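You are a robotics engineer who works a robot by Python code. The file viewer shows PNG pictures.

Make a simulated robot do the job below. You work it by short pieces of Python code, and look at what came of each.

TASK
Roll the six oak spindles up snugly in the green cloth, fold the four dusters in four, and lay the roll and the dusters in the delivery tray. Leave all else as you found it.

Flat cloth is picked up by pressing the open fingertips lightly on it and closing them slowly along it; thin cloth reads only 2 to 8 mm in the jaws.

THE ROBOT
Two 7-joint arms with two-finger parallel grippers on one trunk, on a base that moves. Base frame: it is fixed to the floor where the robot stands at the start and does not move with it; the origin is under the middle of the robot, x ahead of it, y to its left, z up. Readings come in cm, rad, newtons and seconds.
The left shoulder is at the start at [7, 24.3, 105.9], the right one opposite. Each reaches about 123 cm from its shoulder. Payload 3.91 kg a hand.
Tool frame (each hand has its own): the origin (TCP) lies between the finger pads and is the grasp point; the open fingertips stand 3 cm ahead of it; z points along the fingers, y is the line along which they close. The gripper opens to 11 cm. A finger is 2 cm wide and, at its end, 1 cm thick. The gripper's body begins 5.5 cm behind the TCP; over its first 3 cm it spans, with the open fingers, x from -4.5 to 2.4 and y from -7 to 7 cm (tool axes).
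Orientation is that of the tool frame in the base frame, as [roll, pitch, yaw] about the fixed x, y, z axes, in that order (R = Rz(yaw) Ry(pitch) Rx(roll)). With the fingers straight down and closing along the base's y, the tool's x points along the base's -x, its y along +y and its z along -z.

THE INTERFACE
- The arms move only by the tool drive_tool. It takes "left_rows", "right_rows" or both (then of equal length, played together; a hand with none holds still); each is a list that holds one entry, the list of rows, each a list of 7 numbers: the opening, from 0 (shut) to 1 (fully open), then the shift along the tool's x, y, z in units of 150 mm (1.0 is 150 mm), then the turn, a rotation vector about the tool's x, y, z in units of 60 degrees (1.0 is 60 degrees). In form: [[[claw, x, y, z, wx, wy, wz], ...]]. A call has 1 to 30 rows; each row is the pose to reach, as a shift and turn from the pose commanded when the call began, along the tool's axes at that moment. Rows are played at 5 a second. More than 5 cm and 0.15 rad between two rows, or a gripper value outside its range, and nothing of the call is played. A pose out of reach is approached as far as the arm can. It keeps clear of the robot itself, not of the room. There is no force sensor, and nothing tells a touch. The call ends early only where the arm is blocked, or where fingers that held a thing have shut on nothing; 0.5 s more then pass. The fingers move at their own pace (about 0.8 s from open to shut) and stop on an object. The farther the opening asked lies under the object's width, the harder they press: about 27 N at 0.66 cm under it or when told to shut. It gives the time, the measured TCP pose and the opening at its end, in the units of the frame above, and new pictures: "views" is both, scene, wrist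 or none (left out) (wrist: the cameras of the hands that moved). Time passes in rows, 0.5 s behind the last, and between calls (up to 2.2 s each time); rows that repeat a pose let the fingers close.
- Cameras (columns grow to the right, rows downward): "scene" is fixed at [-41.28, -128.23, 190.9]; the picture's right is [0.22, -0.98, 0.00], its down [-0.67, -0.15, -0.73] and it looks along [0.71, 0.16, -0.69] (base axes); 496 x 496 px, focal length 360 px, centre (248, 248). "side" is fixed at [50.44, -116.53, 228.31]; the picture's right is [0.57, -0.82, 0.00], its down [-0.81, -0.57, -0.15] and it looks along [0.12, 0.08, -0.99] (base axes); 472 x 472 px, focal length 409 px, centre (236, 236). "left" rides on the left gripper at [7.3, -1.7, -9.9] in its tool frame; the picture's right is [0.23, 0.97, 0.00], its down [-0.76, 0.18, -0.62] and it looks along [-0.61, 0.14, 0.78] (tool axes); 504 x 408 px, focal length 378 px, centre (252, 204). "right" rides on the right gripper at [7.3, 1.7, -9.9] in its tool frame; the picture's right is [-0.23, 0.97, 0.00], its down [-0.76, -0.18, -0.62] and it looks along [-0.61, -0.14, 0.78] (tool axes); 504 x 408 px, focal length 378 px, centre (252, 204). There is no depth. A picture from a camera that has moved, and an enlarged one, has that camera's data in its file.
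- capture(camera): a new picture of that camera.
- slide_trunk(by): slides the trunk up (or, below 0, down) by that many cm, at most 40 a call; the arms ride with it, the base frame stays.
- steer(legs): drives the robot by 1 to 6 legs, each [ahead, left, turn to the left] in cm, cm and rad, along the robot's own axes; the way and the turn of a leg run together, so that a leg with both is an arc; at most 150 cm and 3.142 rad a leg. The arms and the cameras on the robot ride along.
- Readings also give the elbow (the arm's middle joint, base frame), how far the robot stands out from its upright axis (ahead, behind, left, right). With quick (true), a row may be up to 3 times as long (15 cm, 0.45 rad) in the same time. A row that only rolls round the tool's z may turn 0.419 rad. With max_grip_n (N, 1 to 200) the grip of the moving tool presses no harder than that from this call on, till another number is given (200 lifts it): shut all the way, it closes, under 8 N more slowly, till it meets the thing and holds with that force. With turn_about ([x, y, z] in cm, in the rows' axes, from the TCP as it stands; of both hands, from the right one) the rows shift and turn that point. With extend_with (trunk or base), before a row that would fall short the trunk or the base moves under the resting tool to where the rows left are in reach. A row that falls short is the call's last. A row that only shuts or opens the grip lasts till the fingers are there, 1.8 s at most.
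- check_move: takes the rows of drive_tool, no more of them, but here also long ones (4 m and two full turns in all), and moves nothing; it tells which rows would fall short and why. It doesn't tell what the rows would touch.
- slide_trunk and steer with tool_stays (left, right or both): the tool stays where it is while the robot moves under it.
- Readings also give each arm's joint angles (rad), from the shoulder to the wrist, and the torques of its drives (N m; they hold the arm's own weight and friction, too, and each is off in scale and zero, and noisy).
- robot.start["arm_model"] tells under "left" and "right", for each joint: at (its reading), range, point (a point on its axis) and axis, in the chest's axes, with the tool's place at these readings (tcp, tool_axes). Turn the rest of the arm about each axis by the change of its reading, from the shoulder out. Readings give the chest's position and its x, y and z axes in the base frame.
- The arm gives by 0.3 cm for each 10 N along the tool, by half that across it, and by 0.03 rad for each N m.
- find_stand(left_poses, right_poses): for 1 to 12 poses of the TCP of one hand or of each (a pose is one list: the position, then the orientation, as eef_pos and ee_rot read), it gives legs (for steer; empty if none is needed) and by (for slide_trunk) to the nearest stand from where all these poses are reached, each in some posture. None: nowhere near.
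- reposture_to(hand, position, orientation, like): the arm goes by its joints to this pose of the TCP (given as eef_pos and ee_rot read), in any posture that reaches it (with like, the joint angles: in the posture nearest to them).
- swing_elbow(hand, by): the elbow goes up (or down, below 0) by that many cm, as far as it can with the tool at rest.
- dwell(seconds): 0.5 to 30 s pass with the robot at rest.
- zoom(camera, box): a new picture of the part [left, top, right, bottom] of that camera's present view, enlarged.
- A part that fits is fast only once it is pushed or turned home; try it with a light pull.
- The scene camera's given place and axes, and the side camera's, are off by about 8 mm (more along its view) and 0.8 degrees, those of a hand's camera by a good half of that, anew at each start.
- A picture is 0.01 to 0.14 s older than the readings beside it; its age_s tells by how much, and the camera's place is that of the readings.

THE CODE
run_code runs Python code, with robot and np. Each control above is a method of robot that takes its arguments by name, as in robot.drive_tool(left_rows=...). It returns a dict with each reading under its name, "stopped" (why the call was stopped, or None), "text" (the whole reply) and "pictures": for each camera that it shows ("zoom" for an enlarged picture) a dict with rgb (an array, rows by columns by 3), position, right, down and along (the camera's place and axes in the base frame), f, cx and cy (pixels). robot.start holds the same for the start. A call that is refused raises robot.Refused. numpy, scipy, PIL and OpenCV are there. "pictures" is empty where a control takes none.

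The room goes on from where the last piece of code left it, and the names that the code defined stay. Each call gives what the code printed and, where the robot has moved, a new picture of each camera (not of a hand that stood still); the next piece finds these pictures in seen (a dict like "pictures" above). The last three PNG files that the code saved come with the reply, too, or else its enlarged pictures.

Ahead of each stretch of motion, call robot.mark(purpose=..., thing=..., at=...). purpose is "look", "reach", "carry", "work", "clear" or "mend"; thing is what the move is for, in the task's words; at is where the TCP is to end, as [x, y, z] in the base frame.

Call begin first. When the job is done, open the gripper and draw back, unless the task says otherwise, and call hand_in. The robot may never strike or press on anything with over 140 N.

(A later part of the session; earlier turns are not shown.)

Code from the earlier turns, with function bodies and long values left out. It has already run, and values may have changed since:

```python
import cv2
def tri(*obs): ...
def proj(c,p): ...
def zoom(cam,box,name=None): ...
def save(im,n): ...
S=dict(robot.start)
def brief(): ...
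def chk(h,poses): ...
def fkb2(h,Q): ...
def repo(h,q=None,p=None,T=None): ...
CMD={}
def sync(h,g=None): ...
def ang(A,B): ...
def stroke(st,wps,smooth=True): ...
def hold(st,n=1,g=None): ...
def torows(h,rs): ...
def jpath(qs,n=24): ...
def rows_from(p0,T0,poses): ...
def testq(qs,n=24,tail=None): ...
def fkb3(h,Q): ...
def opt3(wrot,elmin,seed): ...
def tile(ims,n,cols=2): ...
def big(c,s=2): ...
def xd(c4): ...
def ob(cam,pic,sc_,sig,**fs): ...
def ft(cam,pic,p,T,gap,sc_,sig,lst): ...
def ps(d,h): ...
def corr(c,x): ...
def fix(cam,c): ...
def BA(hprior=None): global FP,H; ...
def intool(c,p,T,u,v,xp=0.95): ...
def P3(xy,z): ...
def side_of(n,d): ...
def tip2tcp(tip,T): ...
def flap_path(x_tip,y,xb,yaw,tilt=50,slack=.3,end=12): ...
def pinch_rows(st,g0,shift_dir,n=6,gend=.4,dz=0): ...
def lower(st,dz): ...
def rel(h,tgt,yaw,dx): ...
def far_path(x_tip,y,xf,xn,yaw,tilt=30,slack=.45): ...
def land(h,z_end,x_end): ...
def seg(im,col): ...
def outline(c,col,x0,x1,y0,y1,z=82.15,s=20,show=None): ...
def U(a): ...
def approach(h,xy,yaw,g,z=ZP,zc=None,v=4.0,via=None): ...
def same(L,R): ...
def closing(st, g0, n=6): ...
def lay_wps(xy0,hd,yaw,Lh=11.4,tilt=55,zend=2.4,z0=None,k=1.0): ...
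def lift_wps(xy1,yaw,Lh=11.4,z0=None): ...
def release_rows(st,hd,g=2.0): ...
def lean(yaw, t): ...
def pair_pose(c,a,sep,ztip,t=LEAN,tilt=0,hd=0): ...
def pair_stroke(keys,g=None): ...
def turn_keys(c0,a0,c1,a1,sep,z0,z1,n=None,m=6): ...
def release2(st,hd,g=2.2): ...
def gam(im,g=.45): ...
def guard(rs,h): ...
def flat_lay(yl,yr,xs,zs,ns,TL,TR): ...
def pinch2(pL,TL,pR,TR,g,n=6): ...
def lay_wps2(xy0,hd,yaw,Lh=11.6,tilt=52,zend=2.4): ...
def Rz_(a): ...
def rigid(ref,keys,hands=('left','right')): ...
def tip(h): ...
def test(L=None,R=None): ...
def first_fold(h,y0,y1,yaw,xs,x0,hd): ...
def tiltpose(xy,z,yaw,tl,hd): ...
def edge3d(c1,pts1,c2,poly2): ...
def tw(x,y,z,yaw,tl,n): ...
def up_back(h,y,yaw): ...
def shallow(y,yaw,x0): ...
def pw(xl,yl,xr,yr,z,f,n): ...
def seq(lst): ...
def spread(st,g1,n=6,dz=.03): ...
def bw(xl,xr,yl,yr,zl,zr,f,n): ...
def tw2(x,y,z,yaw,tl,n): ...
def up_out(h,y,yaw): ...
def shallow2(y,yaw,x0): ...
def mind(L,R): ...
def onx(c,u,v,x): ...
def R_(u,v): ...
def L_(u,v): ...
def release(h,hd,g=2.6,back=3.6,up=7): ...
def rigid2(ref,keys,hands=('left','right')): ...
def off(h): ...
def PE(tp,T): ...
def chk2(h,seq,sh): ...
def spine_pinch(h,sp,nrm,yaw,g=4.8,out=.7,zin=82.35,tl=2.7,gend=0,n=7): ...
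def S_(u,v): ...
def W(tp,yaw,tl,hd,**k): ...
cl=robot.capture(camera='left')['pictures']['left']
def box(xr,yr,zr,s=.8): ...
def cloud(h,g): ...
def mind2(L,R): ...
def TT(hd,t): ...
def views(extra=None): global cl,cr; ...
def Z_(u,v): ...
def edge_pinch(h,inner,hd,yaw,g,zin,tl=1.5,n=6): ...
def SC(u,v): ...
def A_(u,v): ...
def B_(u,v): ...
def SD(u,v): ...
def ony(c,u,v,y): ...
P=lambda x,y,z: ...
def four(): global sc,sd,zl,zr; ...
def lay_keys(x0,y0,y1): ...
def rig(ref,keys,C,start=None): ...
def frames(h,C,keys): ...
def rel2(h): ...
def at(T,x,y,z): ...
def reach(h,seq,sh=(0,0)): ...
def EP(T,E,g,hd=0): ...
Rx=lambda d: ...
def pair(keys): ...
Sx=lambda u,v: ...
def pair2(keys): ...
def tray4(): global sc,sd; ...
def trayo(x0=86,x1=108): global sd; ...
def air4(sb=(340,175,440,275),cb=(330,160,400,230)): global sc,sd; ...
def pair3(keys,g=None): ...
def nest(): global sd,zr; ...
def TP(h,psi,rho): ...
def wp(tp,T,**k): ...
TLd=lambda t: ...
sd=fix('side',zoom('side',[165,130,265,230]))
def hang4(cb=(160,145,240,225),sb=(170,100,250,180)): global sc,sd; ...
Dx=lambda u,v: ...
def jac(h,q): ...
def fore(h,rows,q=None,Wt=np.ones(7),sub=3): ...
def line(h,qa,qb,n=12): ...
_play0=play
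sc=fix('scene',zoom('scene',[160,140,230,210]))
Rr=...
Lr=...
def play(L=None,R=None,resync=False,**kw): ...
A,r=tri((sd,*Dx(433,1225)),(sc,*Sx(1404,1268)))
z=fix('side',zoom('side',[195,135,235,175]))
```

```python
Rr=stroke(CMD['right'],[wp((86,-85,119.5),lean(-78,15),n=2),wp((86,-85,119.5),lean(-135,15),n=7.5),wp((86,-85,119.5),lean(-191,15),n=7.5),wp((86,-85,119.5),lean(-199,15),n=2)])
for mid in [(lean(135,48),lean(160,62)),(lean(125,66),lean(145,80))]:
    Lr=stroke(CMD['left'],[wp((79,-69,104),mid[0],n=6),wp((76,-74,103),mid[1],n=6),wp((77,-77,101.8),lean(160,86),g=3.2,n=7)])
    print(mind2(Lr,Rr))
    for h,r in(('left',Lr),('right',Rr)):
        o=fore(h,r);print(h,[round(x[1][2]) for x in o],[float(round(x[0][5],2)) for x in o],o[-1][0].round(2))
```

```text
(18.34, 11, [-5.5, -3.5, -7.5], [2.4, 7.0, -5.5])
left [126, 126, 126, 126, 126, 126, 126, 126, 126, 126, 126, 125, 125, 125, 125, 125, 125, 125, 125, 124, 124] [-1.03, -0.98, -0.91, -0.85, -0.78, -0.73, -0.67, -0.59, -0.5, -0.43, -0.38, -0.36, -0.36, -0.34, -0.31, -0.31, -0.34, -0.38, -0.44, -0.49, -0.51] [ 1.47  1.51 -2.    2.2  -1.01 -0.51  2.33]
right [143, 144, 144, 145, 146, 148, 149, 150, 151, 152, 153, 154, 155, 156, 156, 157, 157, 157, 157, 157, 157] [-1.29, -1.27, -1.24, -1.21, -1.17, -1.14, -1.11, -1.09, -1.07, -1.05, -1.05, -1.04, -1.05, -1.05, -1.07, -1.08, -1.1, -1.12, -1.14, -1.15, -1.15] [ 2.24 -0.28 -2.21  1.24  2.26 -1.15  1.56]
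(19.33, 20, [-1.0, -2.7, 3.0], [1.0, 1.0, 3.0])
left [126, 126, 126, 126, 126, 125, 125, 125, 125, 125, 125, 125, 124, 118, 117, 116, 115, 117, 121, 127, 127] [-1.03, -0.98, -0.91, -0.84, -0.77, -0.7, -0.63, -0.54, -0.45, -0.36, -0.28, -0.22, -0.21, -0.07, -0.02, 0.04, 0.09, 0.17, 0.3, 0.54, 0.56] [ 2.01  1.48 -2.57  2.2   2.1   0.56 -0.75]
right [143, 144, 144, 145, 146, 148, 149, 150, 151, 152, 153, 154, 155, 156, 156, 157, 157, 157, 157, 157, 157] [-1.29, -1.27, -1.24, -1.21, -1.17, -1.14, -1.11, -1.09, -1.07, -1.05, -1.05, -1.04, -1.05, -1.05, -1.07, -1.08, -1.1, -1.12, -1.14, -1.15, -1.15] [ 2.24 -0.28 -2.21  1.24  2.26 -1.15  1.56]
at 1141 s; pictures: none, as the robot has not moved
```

```python
import linecache
brief()
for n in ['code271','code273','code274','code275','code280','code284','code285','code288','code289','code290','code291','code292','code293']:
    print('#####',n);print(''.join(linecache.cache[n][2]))
hang4()
```

```text
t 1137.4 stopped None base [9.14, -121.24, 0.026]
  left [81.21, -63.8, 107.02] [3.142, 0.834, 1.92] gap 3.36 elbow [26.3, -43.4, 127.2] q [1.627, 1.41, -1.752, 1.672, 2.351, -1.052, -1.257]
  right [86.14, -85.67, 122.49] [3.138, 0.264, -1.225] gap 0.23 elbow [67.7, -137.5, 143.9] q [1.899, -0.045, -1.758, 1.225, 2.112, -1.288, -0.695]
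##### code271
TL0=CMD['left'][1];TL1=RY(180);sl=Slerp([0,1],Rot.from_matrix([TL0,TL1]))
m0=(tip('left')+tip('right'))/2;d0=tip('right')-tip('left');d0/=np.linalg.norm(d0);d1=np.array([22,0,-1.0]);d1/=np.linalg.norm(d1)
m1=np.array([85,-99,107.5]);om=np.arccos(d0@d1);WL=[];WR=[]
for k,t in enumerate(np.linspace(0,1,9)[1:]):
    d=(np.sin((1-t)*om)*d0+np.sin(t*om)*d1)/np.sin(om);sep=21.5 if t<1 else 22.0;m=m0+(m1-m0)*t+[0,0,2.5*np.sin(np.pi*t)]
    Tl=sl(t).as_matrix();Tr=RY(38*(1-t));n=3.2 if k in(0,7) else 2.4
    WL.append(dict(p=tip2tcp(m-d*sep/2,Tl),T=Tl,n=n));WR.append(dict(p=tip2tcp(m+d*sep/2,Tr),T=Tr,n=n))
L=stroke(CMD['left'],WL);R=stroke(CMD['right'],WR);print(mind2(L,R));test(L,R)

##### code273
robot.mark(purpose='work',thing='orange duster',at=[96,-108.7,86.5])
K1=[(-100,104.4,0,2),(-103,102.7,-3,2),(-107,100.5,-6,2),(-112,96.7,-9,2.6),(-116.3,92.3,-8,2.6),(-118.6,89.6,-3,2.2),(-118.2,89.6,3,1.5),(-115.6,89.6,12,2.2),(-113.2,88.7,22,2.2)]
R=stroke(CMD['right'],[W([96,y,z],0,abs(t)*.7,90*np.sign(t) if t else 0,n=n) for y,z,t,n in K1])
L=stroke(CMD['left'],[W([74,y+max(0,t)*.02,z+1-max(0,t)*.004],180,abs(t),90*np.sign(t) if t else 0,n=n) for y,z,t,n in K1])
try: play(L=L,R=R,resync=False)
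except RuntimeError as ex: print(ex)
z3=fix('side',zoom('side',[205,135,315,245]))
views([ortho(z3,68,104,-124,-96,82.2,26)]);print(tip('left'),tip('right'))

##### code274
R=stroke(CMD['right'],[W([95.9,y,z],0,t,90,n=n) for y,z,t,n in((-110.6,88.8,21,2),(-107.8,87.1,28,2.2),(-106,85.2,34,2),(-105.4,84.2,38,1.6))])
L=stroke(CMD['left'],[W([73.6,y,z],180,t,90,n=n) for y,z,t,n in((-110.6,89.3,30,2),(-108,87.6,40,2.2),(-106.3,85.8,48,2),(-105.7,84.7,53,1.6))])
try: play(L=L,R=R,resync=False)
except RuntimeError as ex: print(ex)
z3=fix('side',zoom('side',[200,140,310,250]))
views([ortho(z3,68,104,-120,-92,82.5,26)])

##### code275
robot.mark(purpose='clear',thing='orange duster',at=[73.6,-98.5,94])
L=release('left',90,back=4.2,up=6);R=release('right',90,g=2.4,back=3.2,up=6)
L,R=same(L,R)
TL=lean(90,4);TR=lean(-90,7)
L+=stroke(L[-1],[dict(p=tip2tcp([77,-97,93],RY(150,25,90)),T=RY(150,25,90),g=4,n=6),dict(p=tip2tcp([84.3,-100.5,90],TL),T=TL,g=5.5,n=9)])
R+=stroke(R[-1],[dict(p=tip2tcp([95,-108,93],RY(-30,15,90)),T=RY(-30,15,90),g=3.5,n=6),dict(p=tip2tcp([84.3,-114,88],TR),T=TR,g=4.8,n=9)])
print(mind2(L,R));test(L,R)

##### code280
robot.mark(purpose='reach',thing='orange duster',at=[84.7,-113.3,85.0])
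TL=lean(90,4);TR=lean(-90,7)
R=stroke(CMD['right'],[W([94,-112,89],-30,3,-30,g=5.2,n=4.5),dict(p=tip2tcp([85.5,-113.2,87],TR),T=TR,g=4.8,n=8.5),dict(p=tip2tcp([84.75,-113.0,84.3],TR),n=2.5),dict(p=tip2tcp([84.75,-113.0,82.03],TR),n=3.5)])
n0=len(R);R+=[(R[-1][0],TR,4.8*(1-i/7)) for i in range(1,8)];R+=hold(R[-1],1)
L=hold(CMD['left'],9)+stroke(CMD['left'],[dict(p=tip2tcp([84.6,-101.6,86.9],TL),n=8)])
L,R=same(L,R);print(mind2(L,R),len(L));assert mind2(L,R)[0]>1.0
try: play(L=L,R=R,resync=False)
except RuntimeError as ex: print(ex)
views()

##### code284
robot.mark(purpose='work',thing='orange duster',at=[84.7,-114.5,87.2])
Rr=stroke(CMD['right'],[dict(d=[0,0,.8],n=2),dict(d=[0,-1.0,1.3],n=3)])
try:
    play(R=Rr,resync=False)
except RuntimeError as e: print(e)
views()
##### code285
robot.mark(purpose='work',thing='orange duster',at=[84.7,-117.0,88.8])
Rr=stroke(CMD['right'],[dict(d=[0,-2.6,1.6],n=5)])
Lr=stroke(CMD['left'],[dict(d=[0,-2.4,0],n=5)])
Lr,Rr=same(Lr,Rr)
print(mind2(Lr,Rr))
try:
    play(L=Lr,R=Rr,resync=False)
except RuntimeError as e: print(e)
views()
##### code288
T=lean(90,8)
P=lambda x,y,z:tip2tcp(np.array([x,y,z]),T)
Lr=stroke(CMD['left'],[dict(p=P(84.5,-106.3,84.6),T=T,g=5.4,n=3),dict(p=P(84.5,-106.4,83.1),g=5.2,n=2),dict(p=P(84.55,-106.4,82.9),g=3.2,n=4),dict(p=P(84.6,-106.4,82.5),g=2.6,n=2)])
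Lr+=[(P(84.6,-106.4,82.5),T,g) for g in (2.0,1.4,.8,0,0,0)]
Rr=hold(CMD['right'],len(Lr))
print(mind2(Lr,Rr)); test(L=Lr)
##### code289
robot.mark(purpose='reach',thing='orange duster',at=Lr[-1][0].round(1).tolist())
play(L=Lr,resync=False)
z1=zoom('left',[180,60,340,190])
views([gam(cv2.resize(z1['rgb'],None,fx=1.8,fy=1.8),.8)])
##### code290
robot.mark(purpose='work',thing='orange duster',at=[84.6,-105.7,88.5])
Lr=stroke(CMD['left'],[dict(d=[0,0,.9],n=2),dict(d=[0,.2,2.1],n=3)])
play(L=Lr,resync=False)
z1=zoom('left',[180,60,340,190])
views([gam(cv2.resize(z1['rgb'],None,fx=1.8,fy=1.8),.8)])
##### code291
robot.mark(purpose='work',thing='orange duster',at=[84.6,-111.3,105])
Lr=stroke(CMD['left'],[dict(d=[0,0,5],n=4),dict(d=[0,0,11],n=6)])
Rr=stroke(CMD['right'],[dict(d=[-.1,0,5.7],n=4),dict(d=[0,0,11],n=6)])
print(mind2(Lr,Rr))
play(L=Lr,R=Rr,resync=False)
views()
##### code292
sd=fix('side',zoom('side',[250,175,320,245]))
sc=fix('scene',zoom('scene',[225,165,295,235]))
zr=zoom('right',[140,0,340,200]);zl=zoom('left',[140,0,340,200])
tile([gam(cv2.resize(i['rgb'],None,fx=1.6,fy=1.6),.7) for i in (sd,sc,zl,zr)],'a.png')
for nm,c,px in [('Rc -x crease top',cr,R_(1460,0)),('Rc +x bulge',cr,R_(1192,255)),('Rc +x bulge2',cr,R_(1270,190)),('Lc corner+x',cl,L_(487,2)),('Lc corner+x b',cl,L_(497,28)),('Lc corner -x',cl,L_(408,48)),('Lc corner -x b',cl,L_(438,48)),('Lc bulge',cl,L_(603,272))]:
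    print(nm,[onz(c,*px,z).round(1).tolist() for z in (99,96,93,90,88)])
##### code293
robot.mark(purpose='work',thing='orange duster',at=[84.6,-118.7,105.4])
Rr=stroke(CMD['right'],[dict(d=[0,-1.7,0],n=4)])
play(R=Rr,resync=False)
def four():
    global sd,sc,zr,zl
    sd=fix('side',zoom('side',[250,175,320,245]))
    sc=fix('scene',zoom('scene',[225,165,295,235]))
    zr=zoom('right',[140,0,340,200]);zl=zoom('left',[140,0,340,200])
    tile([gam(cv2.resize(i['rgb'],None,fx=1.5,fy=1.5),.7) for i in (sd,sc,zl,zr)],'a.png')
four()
at 1141 s; pictures: b.png
```

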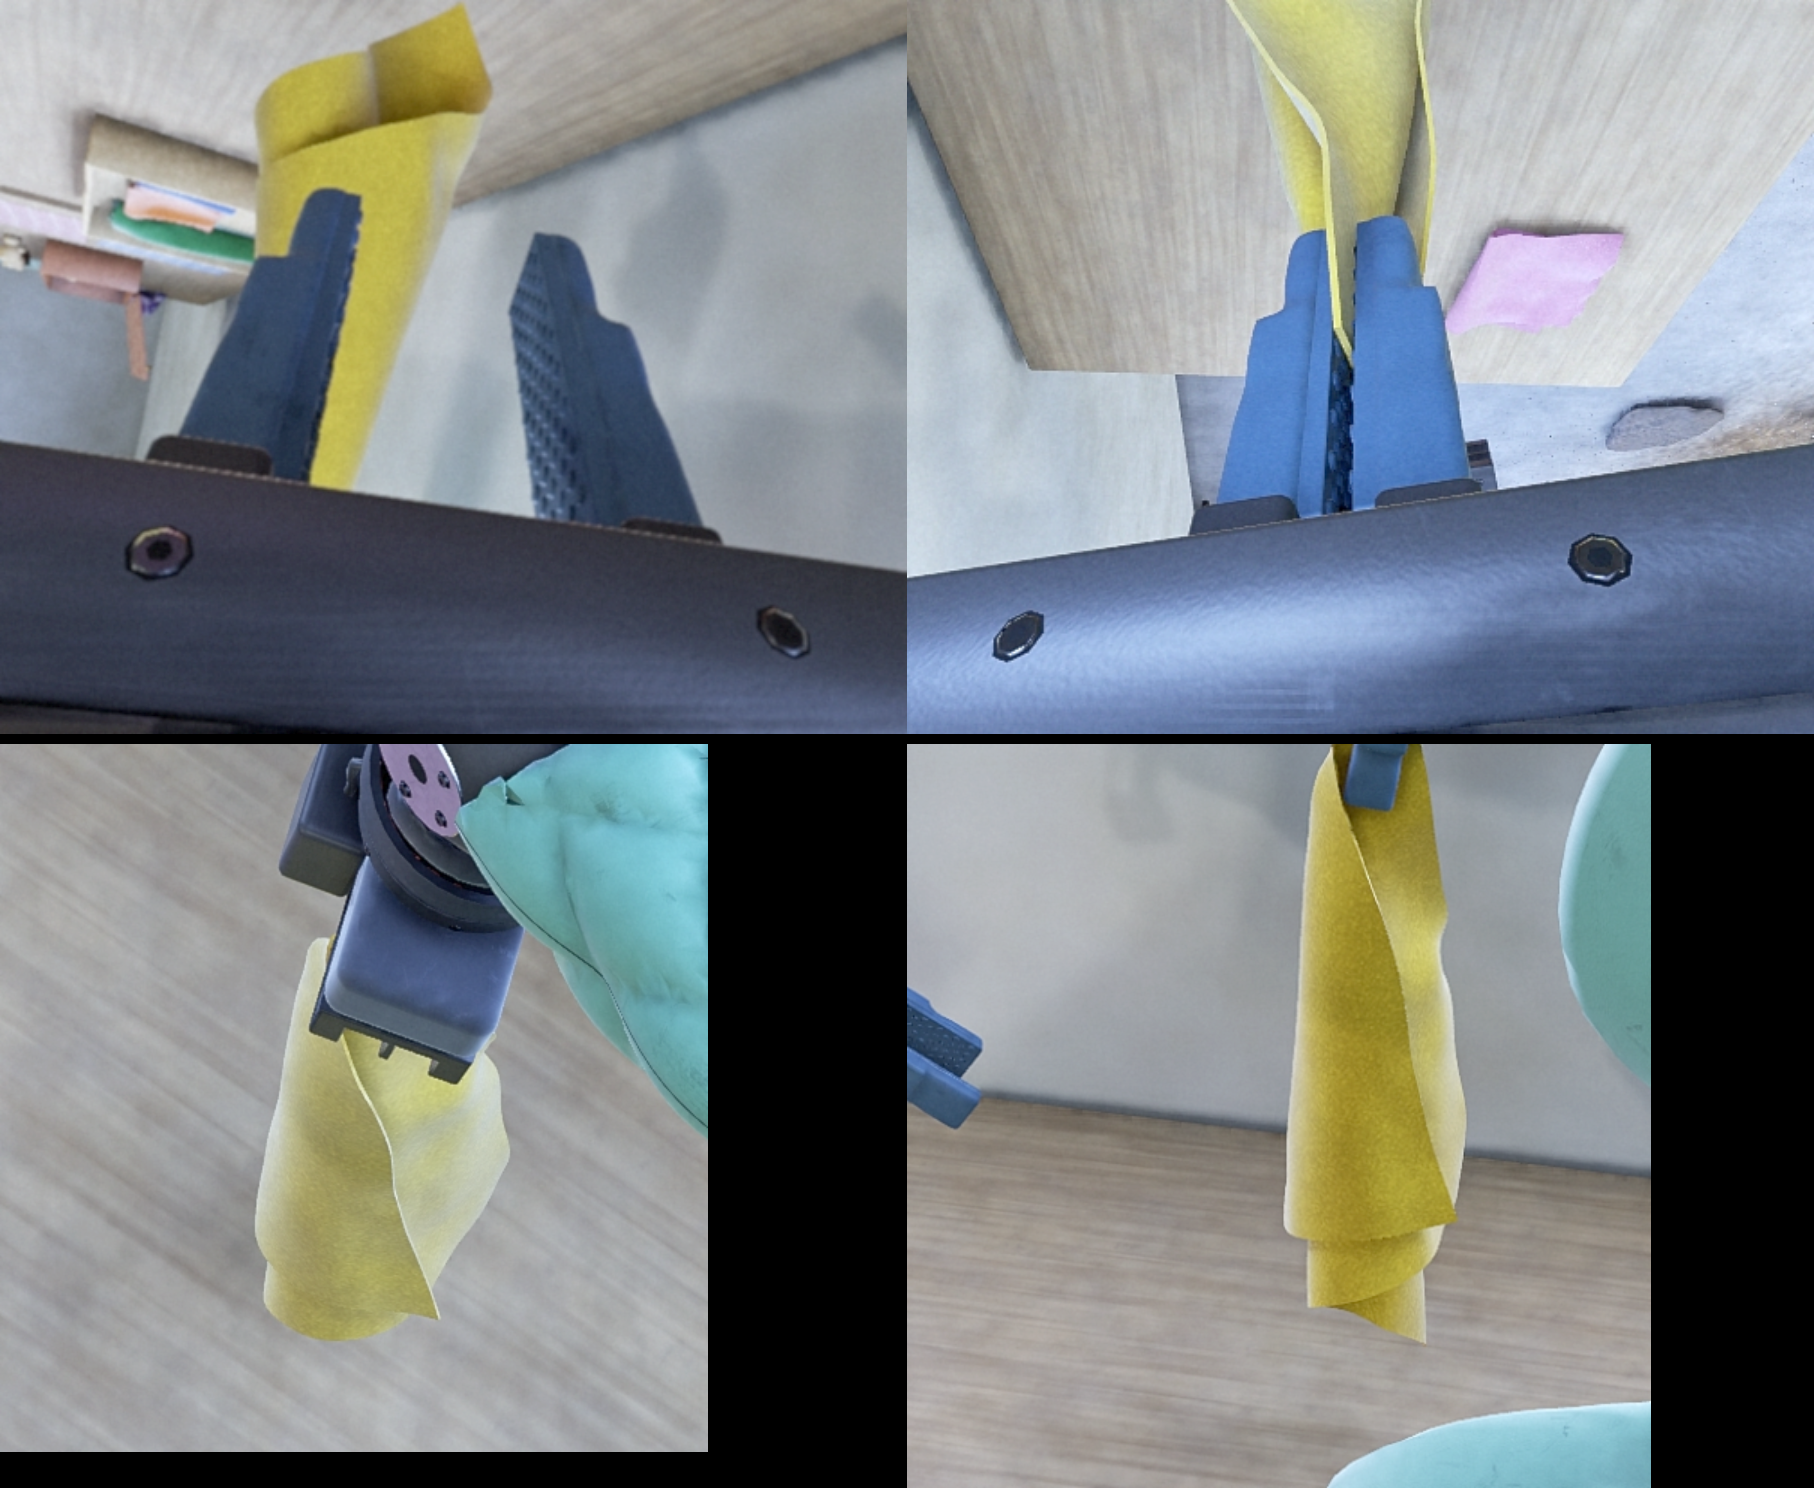

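```python
A0=np.array([82.6,-88.6,100]);tp0=np.array([86,-85,119.5])
for hd in (95,110,125):
    dl=hd-289;yaw=-70+dl
    for tp in ([86,-85,119.5],[80,-90,119.5]):
        ys=np.linspace(-70,yaw,9)[1:]
        R=stroke(CMD['right'],[wp(tp0+(np.array(tp)-tp0)*(i+1)/8,lean(y,15),n=3) for i,y in enumerate(ys)])
        o=fore('right',R)
        A=np.array(tp)+Rz_(dl)@(A0-tp0)
        pre=A+np.r_[U(hd)*7,2]
        L=stroke(CMD['left'],[wp(pre,lean(hd,86),n=8),wp(A+np.r_[U(hd)*-4,1.5],lean(hd,86),n=6)])
        ol=fore('left',L)
        print(hd,tp,'yaw',yaw,'Rq',o[-1][0].round(2),'max|q6|',round(max(abs(x[0][5]) for x in o),2),'Relb',min(x[1][2] for x in o).round(),'A',A.round(1),'| Lq',ol[-1][0].round(2),'min|q6|',round(min(abs(x[0][5]) for x in ol),2),'elb',min(x[1][2] for x in ol).round())
```

```text
95 [86, -85, 119.5] yaw -264 Rq [ 2.21 -0.4  -2.35  0.99  2.54 -1.44  2.47] max|q6| 1.44 Relb 144.0 A [ 90.2 -82.3 100. ] | Lq [ 0.99  1.02 -1.17  1.45  2.84 -1.12 -1.69] min|q6| 1.04 elb 111.0
95 [80, -90, 119.5] yaw -264 Rq [ 2.38 -0.36 -2.38  1.3   2.64 -1.28  2.5 ] max|q6| 1.28 Relb 144.0 A [ 84.2 -87.3 100. ] | Lq [ 0.92  1.09 -1.15  1.66  2.84 -0.97 -1.68] min|q6| 0.97 elb 111.0
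110 [86, -85, 119.5] yaw -249 Rq [ 2.24 -0.4  -2.35  1.05  2.5  -1.37  2.25] max|q6| 1.37 Relb 144.0 A [ 89.3 -81.3 100. ] | Lq [ 0.83  1.09 -1.01  1.59  2.81 -0.82 -1.64] min|q6| 0.82 elb 109.0
110 [80, -90, 119.5] yaw -249 Rq [ 2.38 -0.33 -2.34  1.35  2.54 -1.23  2.31] max|q6| 1.28 Relb 144.0 A [ 83.3 -86.3 100. ] | Lq [ 0.73  1.14 -0.96  1.79  2.79 -0.68 -1.64] min|q6| 0.68 elb 109.0
125 [86, -85, 119.5] yaw -234 Rq [ 2.25 -0.38 -2.31  1.11  2.43 -1.3   2.04] max|q6| 1.3 Relb 144.0 A [ 88.3 -80.6 100. ] | Lq [ 0.64  1.13 -0.83  1.74  2.74 -0.51 -1.58] min|q6| 0.51 elb 108.0
125 [80, -90, 119.5] yaw -234 Rq [ 2.38 -0.3  -2.3   1.39  2.45 -1.18  2.11] max|q6| 1.28 Relb 144.0 A [ 82.3 -85.6 100. ] | Lq [ 0.53  1.17 -0.77  1.92  2.71 -0.38 -1.56] min|q6| 0.38 elb 108.0
at 1141 s; pictures: none, as the robot has not moved
```

```python
hd=100;dl=hd-289;yaw=-70+dl;tp=np.array([84,-87,119.5])
ys=np.linspace(-70,yaw,10)[1:]
R=stroke(CMD['right'],[wp(tp0+(tp-tp0)*(i+1)/9,lean(y,15),n=(3.8 if i in(0,8) else 2.9)) for i,y in enumerate(ys)])
A=tp+Rz_(dl)@(A0-tp0);pre=A+np.r_[U(hd)*8,2]
L=hold(CMD['left'],8)+stroke(CMD['left'],[wp(pre,lean(hd,86),n=17)])
L,R=same(L,R);print(A,pre,mind2(L,R));test(L,R)
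robot.mark(purpose='reach',thing='yellow duster',at=L[-1][0].round(1).tolist())
try: play(L=L,R=R)
except RuntimeError as ex: print(ex)
brief();hang4((165,145,245,225),(175,105,255,185))
```

```text
[ 87.92 -83.98 100.  ] [ 86.53 -76.1  102.  ] (18.54, 25, [-1.0, -2.7, 3.0], [1.0, 1.0, 3.0])
left 30 rows; max step 0.67 0.04
right 30 rows; max step 0.18 0.126
every row is in reach
left at [ 86.   -73.04 102.21] err [-0.01  0.11  0.  ] rot err [0.005, 0.002, 0.004] gap 3.36 elbow [32.9, -47.2, 112.8] t 1148.1
right at [ 83.83 -86.22 122.49] err [-0.02  0.02  0.09] rot err [-0.003, 0.001, 0.002] gap 0.23 elbow [60.6, -126.3, 153.0] t 1148.1
t 1148.1 stopped None base [9.14, -121.24, 0.026]
  left [86.0, -73.04, 102.21] [-3.126, 1.496, 1.765] gap 3.36 elbow [32.9, -47.2, 112.8] q [0.833, 1.178, -1.0, 1.499, 2.864, -1.152, -1.7]
  right [83.83, -86.22, 122.49] [-3.14, 0.265, 1.765] gap 0.23 elbow [60.6, -126.3, 153.0] q [2.133, -0.269, -2.075, 1.148, 2.218, -1.506, 2.583]
at 1148 s; pictures: scene, right, left, side, b.png
```

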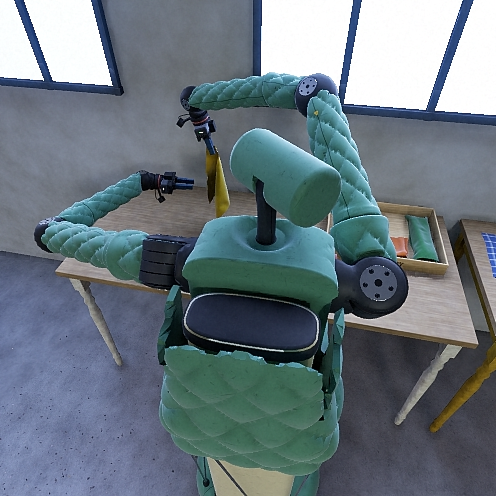

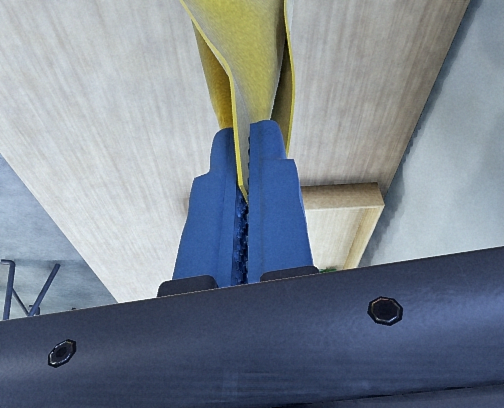

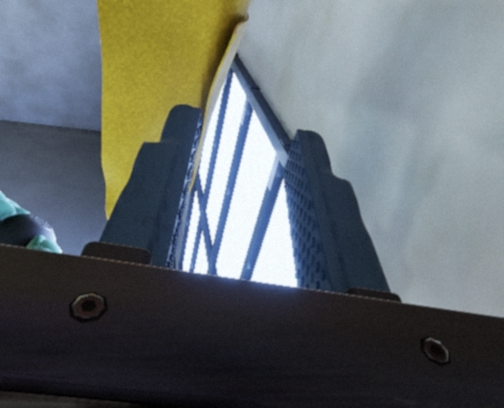

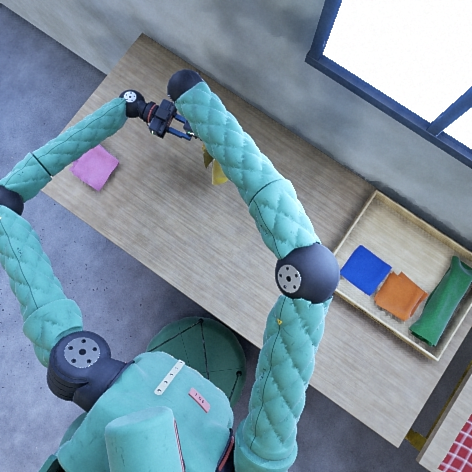

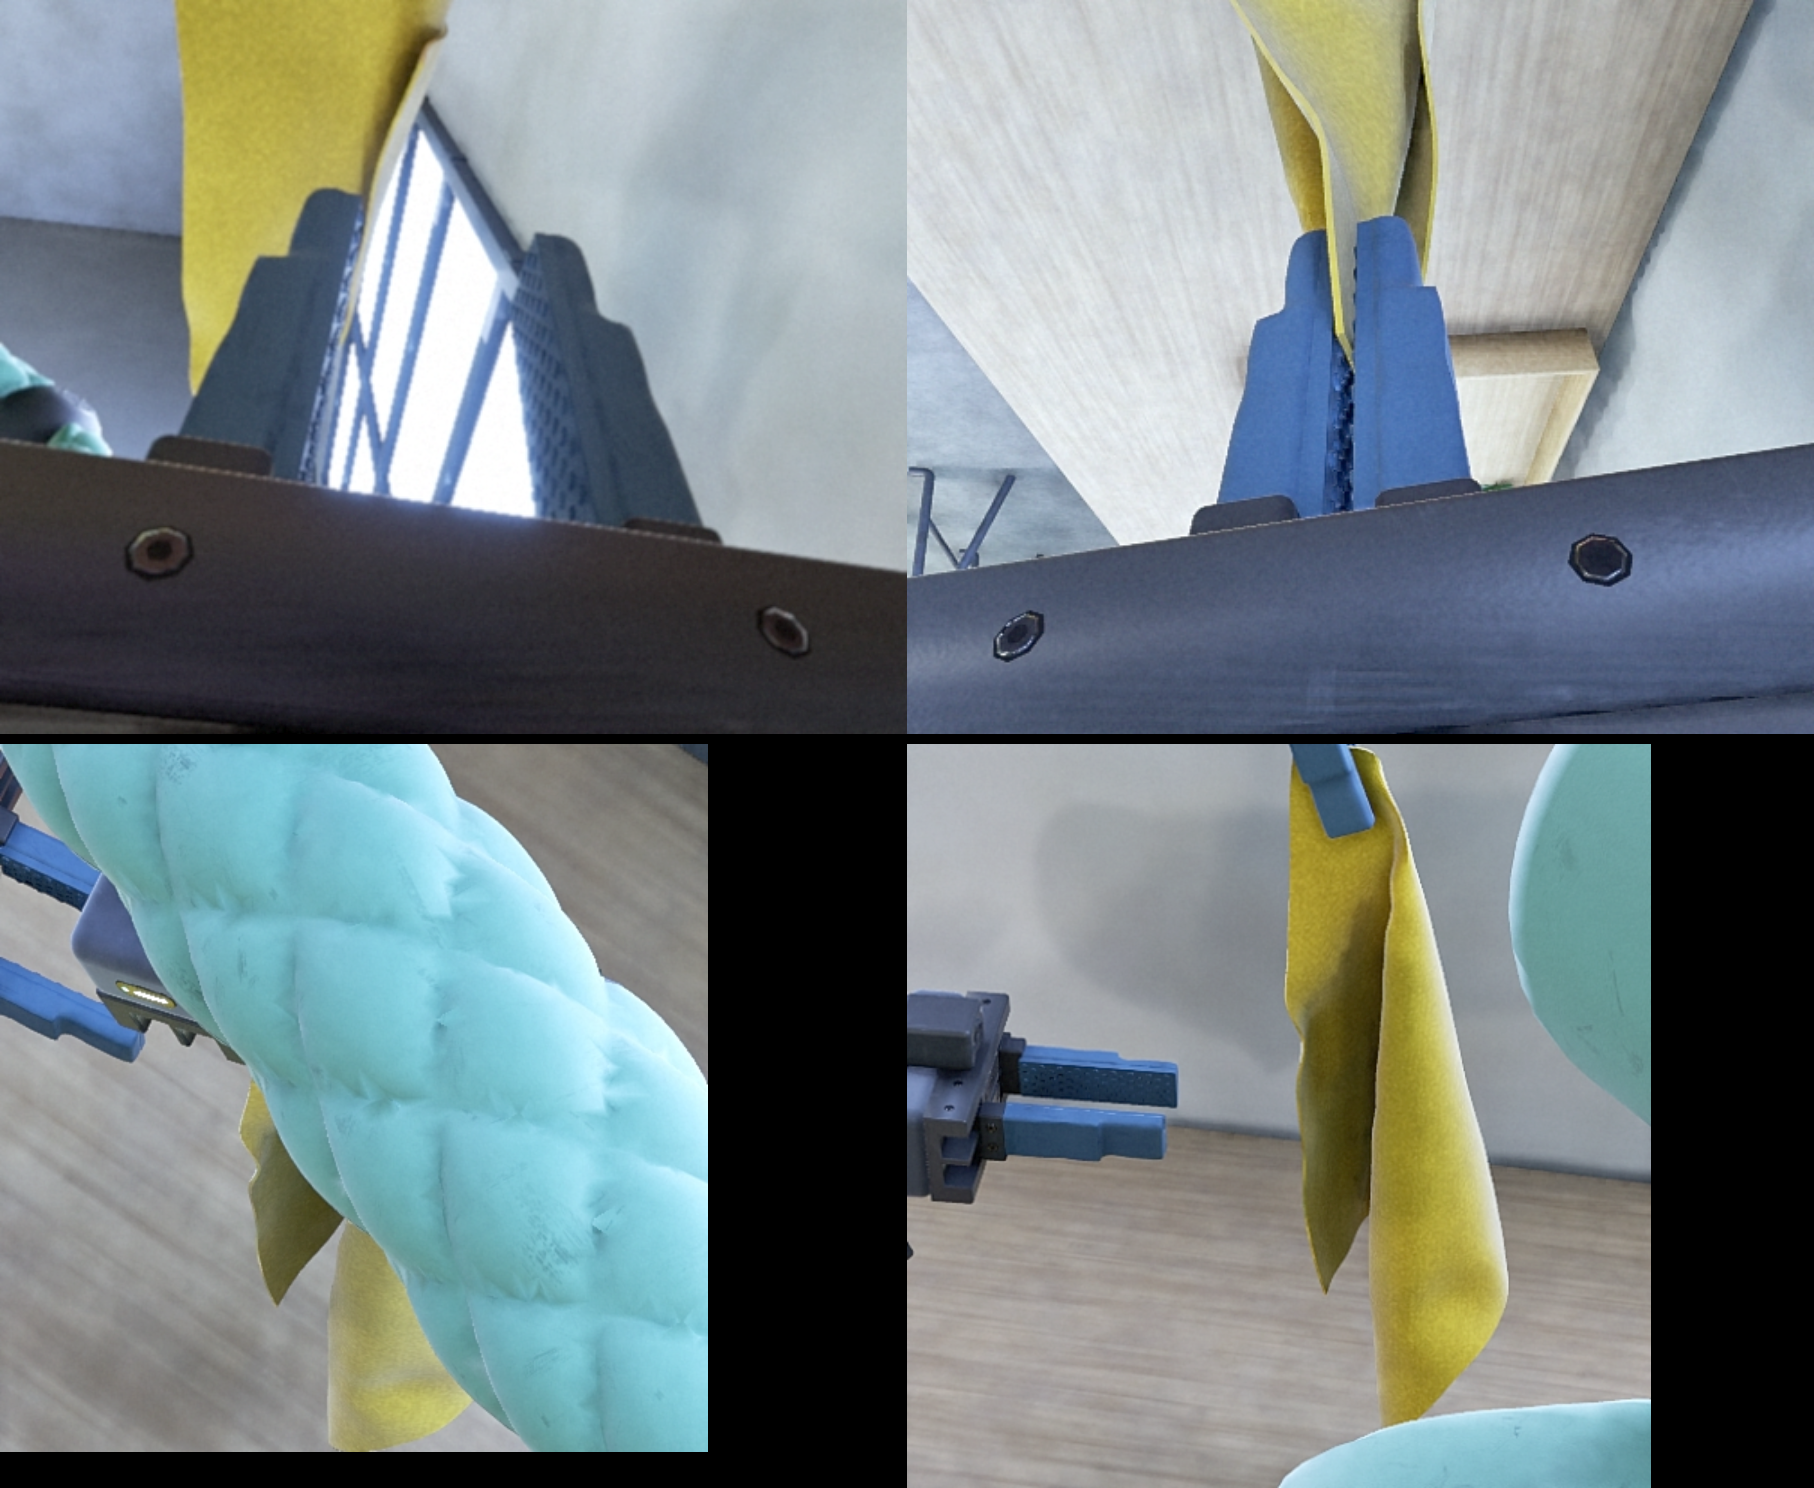

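```python
P0=np.array([[82.6,-88.6,100],[81.4,-85.1,99.6],[83.5,-87.4,101.7],[83.8,-86.7,104.4]])
P1=np.array([tp+Rz_(dl)@(p-tp0) for p in P0]);print(P1.round(2))
print([(proj(cl,p)*1.8).round() for p in P1])
z1=zoom('left',[150,0,330,210]);im=gam(cv2.resize(z1['rgb'],None,fx=2.2,fy=2.2),.8).copy()
for p in P1: cv2.circle(im,tuple((proj(z1,p)*2.2).astype(int).tolist()),5,(255,0,0),1)
z2=zoom('right',[170,0,330,160])
tile([im,gam(cv2.resize(z2['rgb'],None,fx=2.0,fy=2.0),.8)],'a.png')
print(cl['position'])
for uv in((445,35),(420,45),(400,130),(370,210),(345,340)):
    print(uv,[ony(cl,*L_(*uv),y).round(2).tolist() for y in(-83,-84,-85,-86,-87.5)])
```

```text
[[ 87.92 -83.98 100.  ]
 [ 88.56 -87.62  99.6 ]
 [ 86.84 -85.02 101.7 ]
 [ 86.44 -85.67 104.4 ]]
[array([462.,  91.]), array([461.,  54.]), array([410., 131.]), array([381., 201.])]
[ 82.56 -63.3   95.63]
(445, 35) [[86.88, -83.0, 98.47], [87.1, -84.0, 98.62], [87.32, -85.0, 98.76], [87.54, -86.0, 98.91], [87.86, -87.5, 99.12]]
(420, 45) [[86.26, -83.0, 98.85], [86.45, -84.0, 99.01], [86.64, -85.0, 99.17], [86.82, -86.0, 99.34], [87.11, -87.5, 99.58]]
(400, 130) [[86.15, -83.0, 101.17], [86.33, -84.0, 101.45], [86.51, -85.0, 101.73], [86.69, -86.0, 102.01], [86.97, -87.5, 102.43]]
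(370, 210) [[85.69, -83.0, 103.71], [85.84, -84.0, 104.12], [86.0, -85.0, 104.53], [86.16, -86.0, 104.94], [86.4, -87.5, 105.55]]
(345, 340) [[85.6, -83.0, 108.53], [85.75, -84.0, 109.18], [85.9, -85.0, 109.83], [86.06, -86.0, 110.49], [86.29, -87.5, 111.47]]
at 1148 s; pictures: none, as the robot has not moved
```

```python
print(z1['rgb'].shape,z2['rgb'].shape)
im=gam(cv2.resize(z1['rgb'],None,fx=1.7,fy=1.7),.8).copy()
for p in P1: cv2.circle(im,tuple((proj(z1,p)*1.7).astype(int).tolist()),5,(255,0,0),1)
tile([im,gam(cv2.resize(z2['rgb'],None,fx=1.6,fy=1.6),.8)],'a.png')
```

```text
(408, 504, 3) (408, 504, 3)
at 1148 s; pictures: a.png
```

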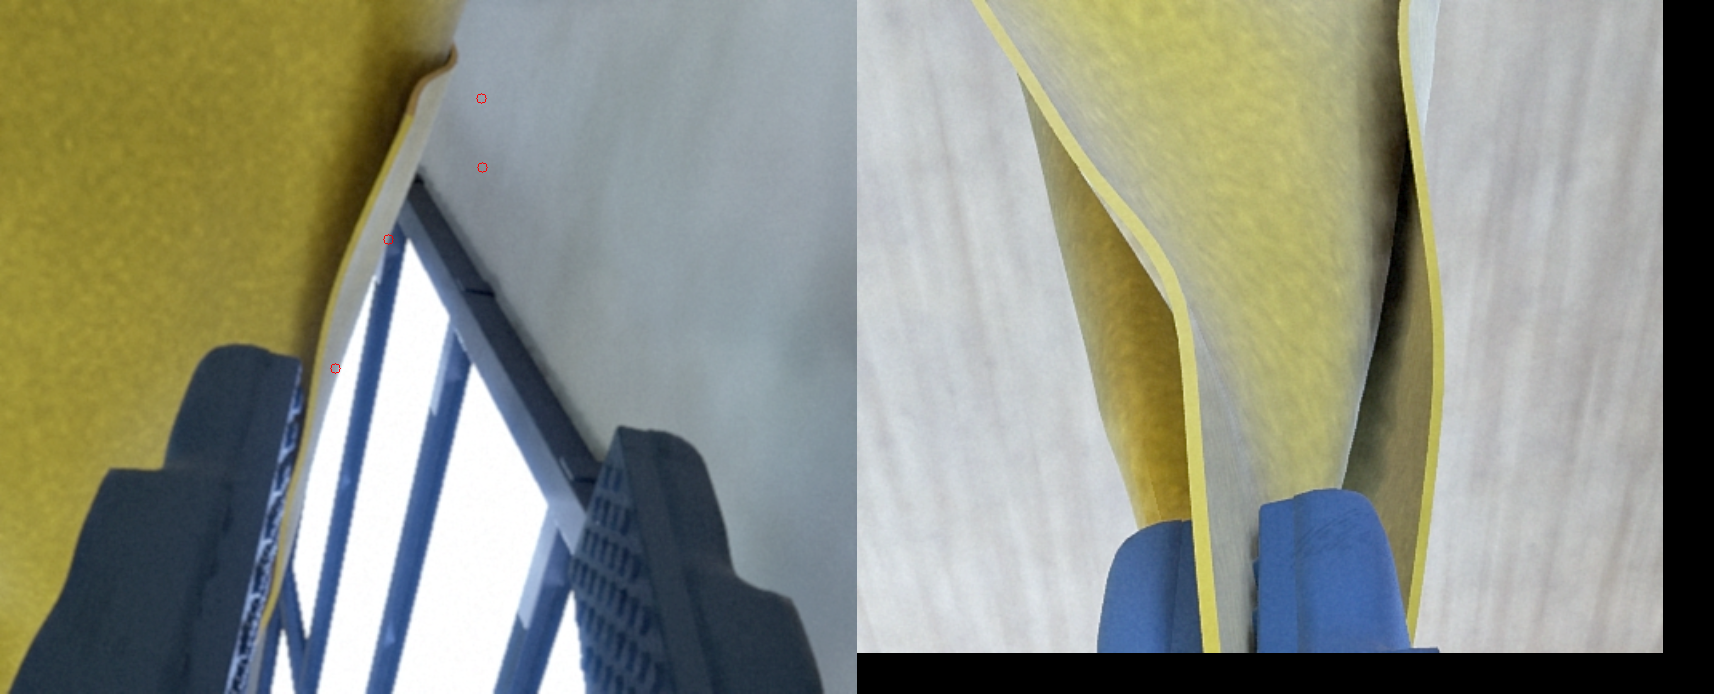

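```python
c_a=z1
TLh=lean(100,86)
L=stroke(CMD['left'],[wp([86.7,-82.3,101.1],TLh,n=5)])
try: play(L=L)
except RuntimeError as ex: print(ex)
z1=zoom('left',[150,0,330,210]);im=gam(cv2.resize(z1['rgb'],None,fx=1.7,fy=1.7),.8).copy()
sc=fix('scene',zoom('scene',[185,160,235,210]))
tile([im,gam(cv2.resize(sc['rgb'],None,fx=1.6,fy=1.6),.7)],'a.png')
```

```text
left at [ 86.19 -79.2  101.31] err [0.01 0.15 0.  ] rot err [0.005, 0.002, 0.004] gap 3.36 elbow [33.2, -50.0, 105.6] t 1150.3
at 1150 s; pictures: scene, left, side, a.png
```

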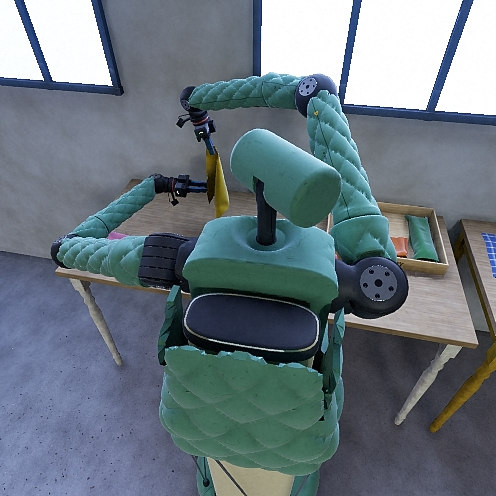

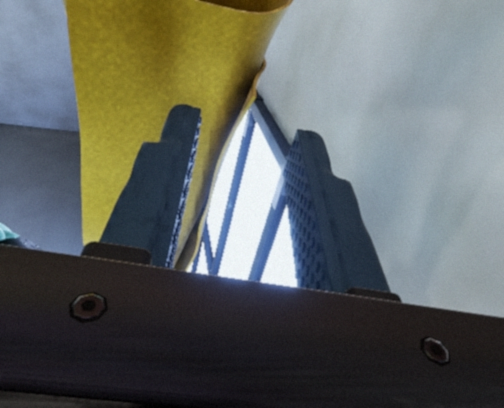

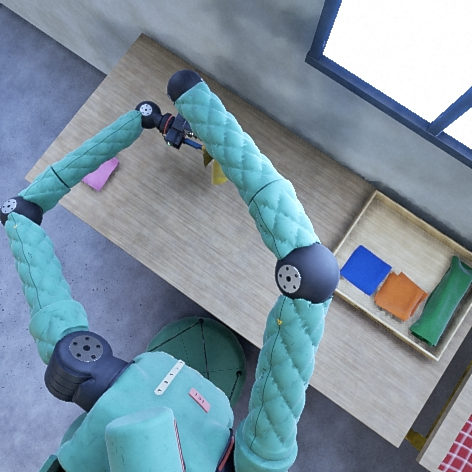

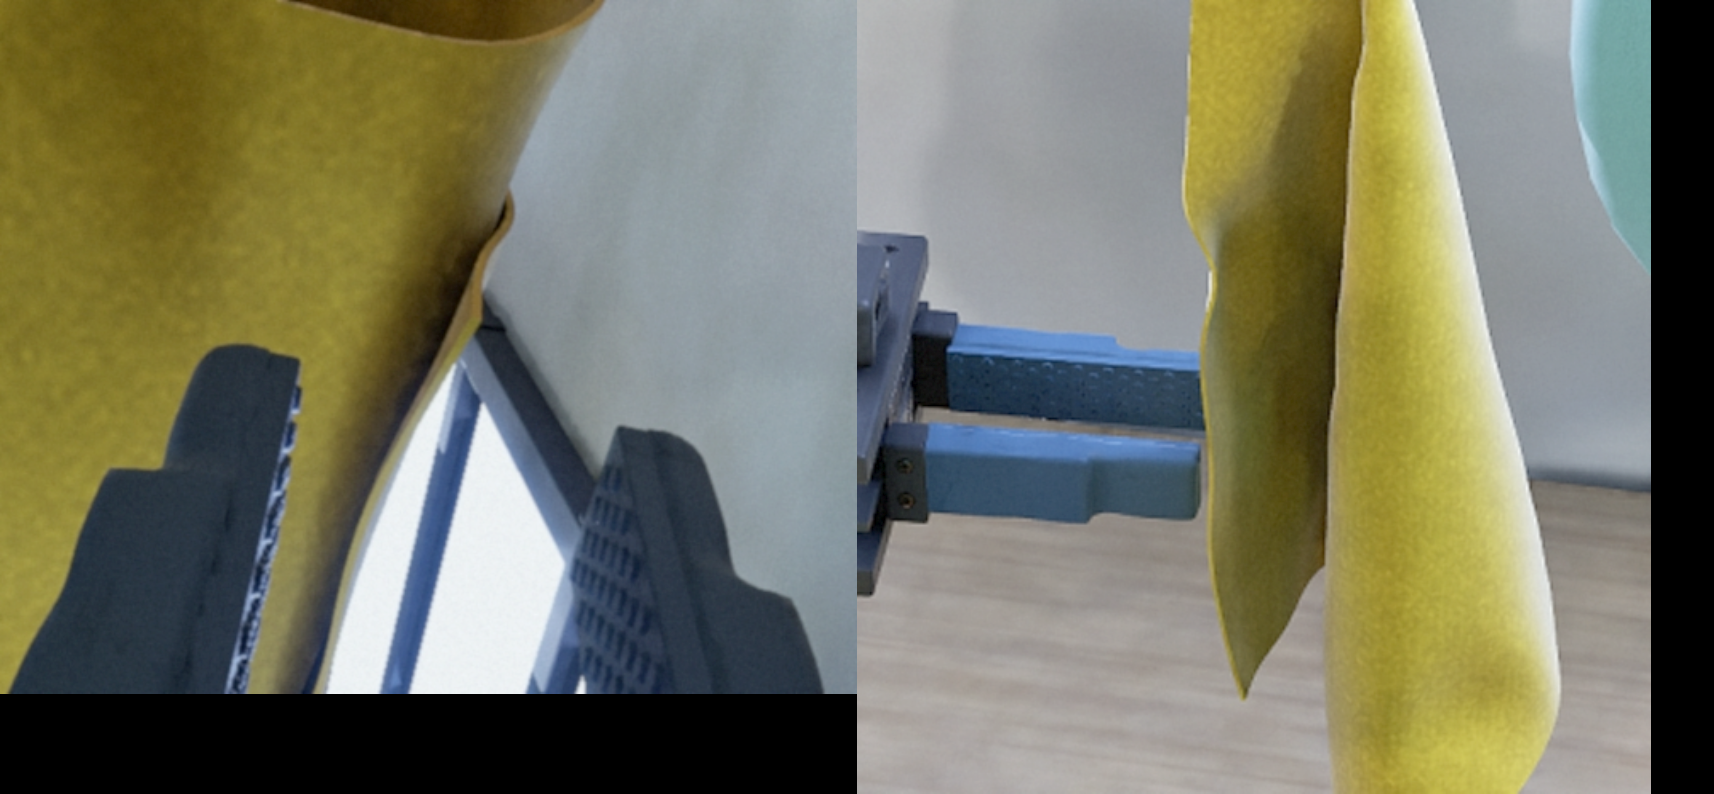

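```python
c_b=z1
print(tri((c_a,412/1.7,108/1.7),(c_b,480/1.7,320/1.7)))
print(tri((c_a,455/1.7,55/1.7),(c_b,512/1.7,205/1.7)))
print(tri((c_a,420/1.7,84/1.7),(c_b,482/1.7,260/1.7)))
for uv in((480,320),(430,385),(390,470),(350,570)):
    print(uv,[ony(c_b,uv[0]/1.7,uv[1]/1.7,y).round(2).tolist() for y in(-83,-84,-85,-86)])
for uv in((380,400),(420,330),(470,250)):
    print('inner',uv,[ony(c_b,uv[0]/1.7,uv[1]/1.7,y).round(2).tolist() for y in(-85,-86,-88)])
print(S['left_joint angles'])
for hd_,ln in((100,86),(100,78),(108,80),(100,72)):
    L=stroke(CMD['left'],[wp([87.6,-88,100.6],lean(hd_,ln),n=6)]);o=fore('left',L);print(hd_,ln,o[-1][0].round(2),o[-1][1].round(1))
```

```text
(array([ 86.35, -82.43,  99.05]), [0.05, 0.05])
(array([ 87.86, -87.37,  98.94]), [0.01, 0.01])
(array([ 86.88, -84.88,  99.1 ]), [0.06, 0.06])
(480, 320) [[86.55, -83.0, 99.21], [86.84, -84.0, 99.54], [87.12, -85.0, 99.87], [87.41, -86.0, 100.21]]
(430, 385) [[86.15, -83.0, 100.06], [86.4, -84.0, 100.46], [86.66, -85.0, 100.86], [86.92, -86.0, 101.25]]
(390, 470) [[85.9, -83.0, 101.21], [86.13, -84.0, 101.69], [86.37, -85.0, 102.17], [86.61, -86.0, 102.64]]
(350, 570) [[85.66, -83.0, 102.65], [85.88, -84.0, 103.24], [86.1, -85.0, 103.83], [86.32, -86.0, 104.41]]
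inner (380, 400) [[86.04, -85.0, 101.17], [86.25, -86.0, 101.58], [86.69, -88.0, 102.41]]
inner (420, 330) [[86.37, -85.0, 100.13], [86.61, -86.0, 100.48], [87.08, -88.0, 101.18]]
inner (470, 250) [[86.78, -85.0, 99.01], [87.05, -86.0, 99.29], [87.58, -88.0, 99.84]]
[0.623, 1.061, -0.696, 1.574, 2.646, -1.098, -1.545]
100 86 [ 0.66  0.99 -0.74  1.59  2.59 -1.02 -1.51] [ 36.1 -51.2 102.9]
100 78 [ 0.73  1.02 -0.81  1.62  2.47 -1.01 -1.41] [ 36.7 -50.2 105.4]
108 80 [ 0.67  1.06 -0.78  1.7   2.49 -0.83 -1.4 ] [ 34.3 -49.1 105.5]
100 72 [ 0.78  1.04 -0.85  1.64  2.37 -1.01 -1.32] [ 37.2 -49.6 107.1]
at 1150 s; pictures: none, as the robot has not moved
```

```python
TLh=lean(105,82)
L=stroke(CMD['left'],[wp([86.85,-84.0,100.7],lean(103,84),g=2.4,n=3),wp([87.45,-86.5,100.4],TLh,g=2.2,n=4)])
print(fore('left',L)[-1][1])
try: play(L=L)
except RuntimeError as ex: print(ex)
z1=zoom('left',[160,30,340,240]);im=gam(cv2.resize(z1['rgb'],None,fx=1.7,fy=1.7),.7).copy()
sc=fix('scene',zoom('scene',[185,160,235,210]))
tile([im,gam(cv2.resize(sc['rgb'],None,fx=1.6,fy=1.6),.7)],'a.png')
```

```text
[ 34.4  -49.48 104.75]
left at [ 86.68 -83.5  100.72] err [-0.    0.13 -0.1 ] rot err [-0.0, 0.002, -0.007] gap 2.35 elbow [33.2, -51.1, 103.4] t 1152.5
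at 1153 s; pictures: scene, left, side, a.png
```

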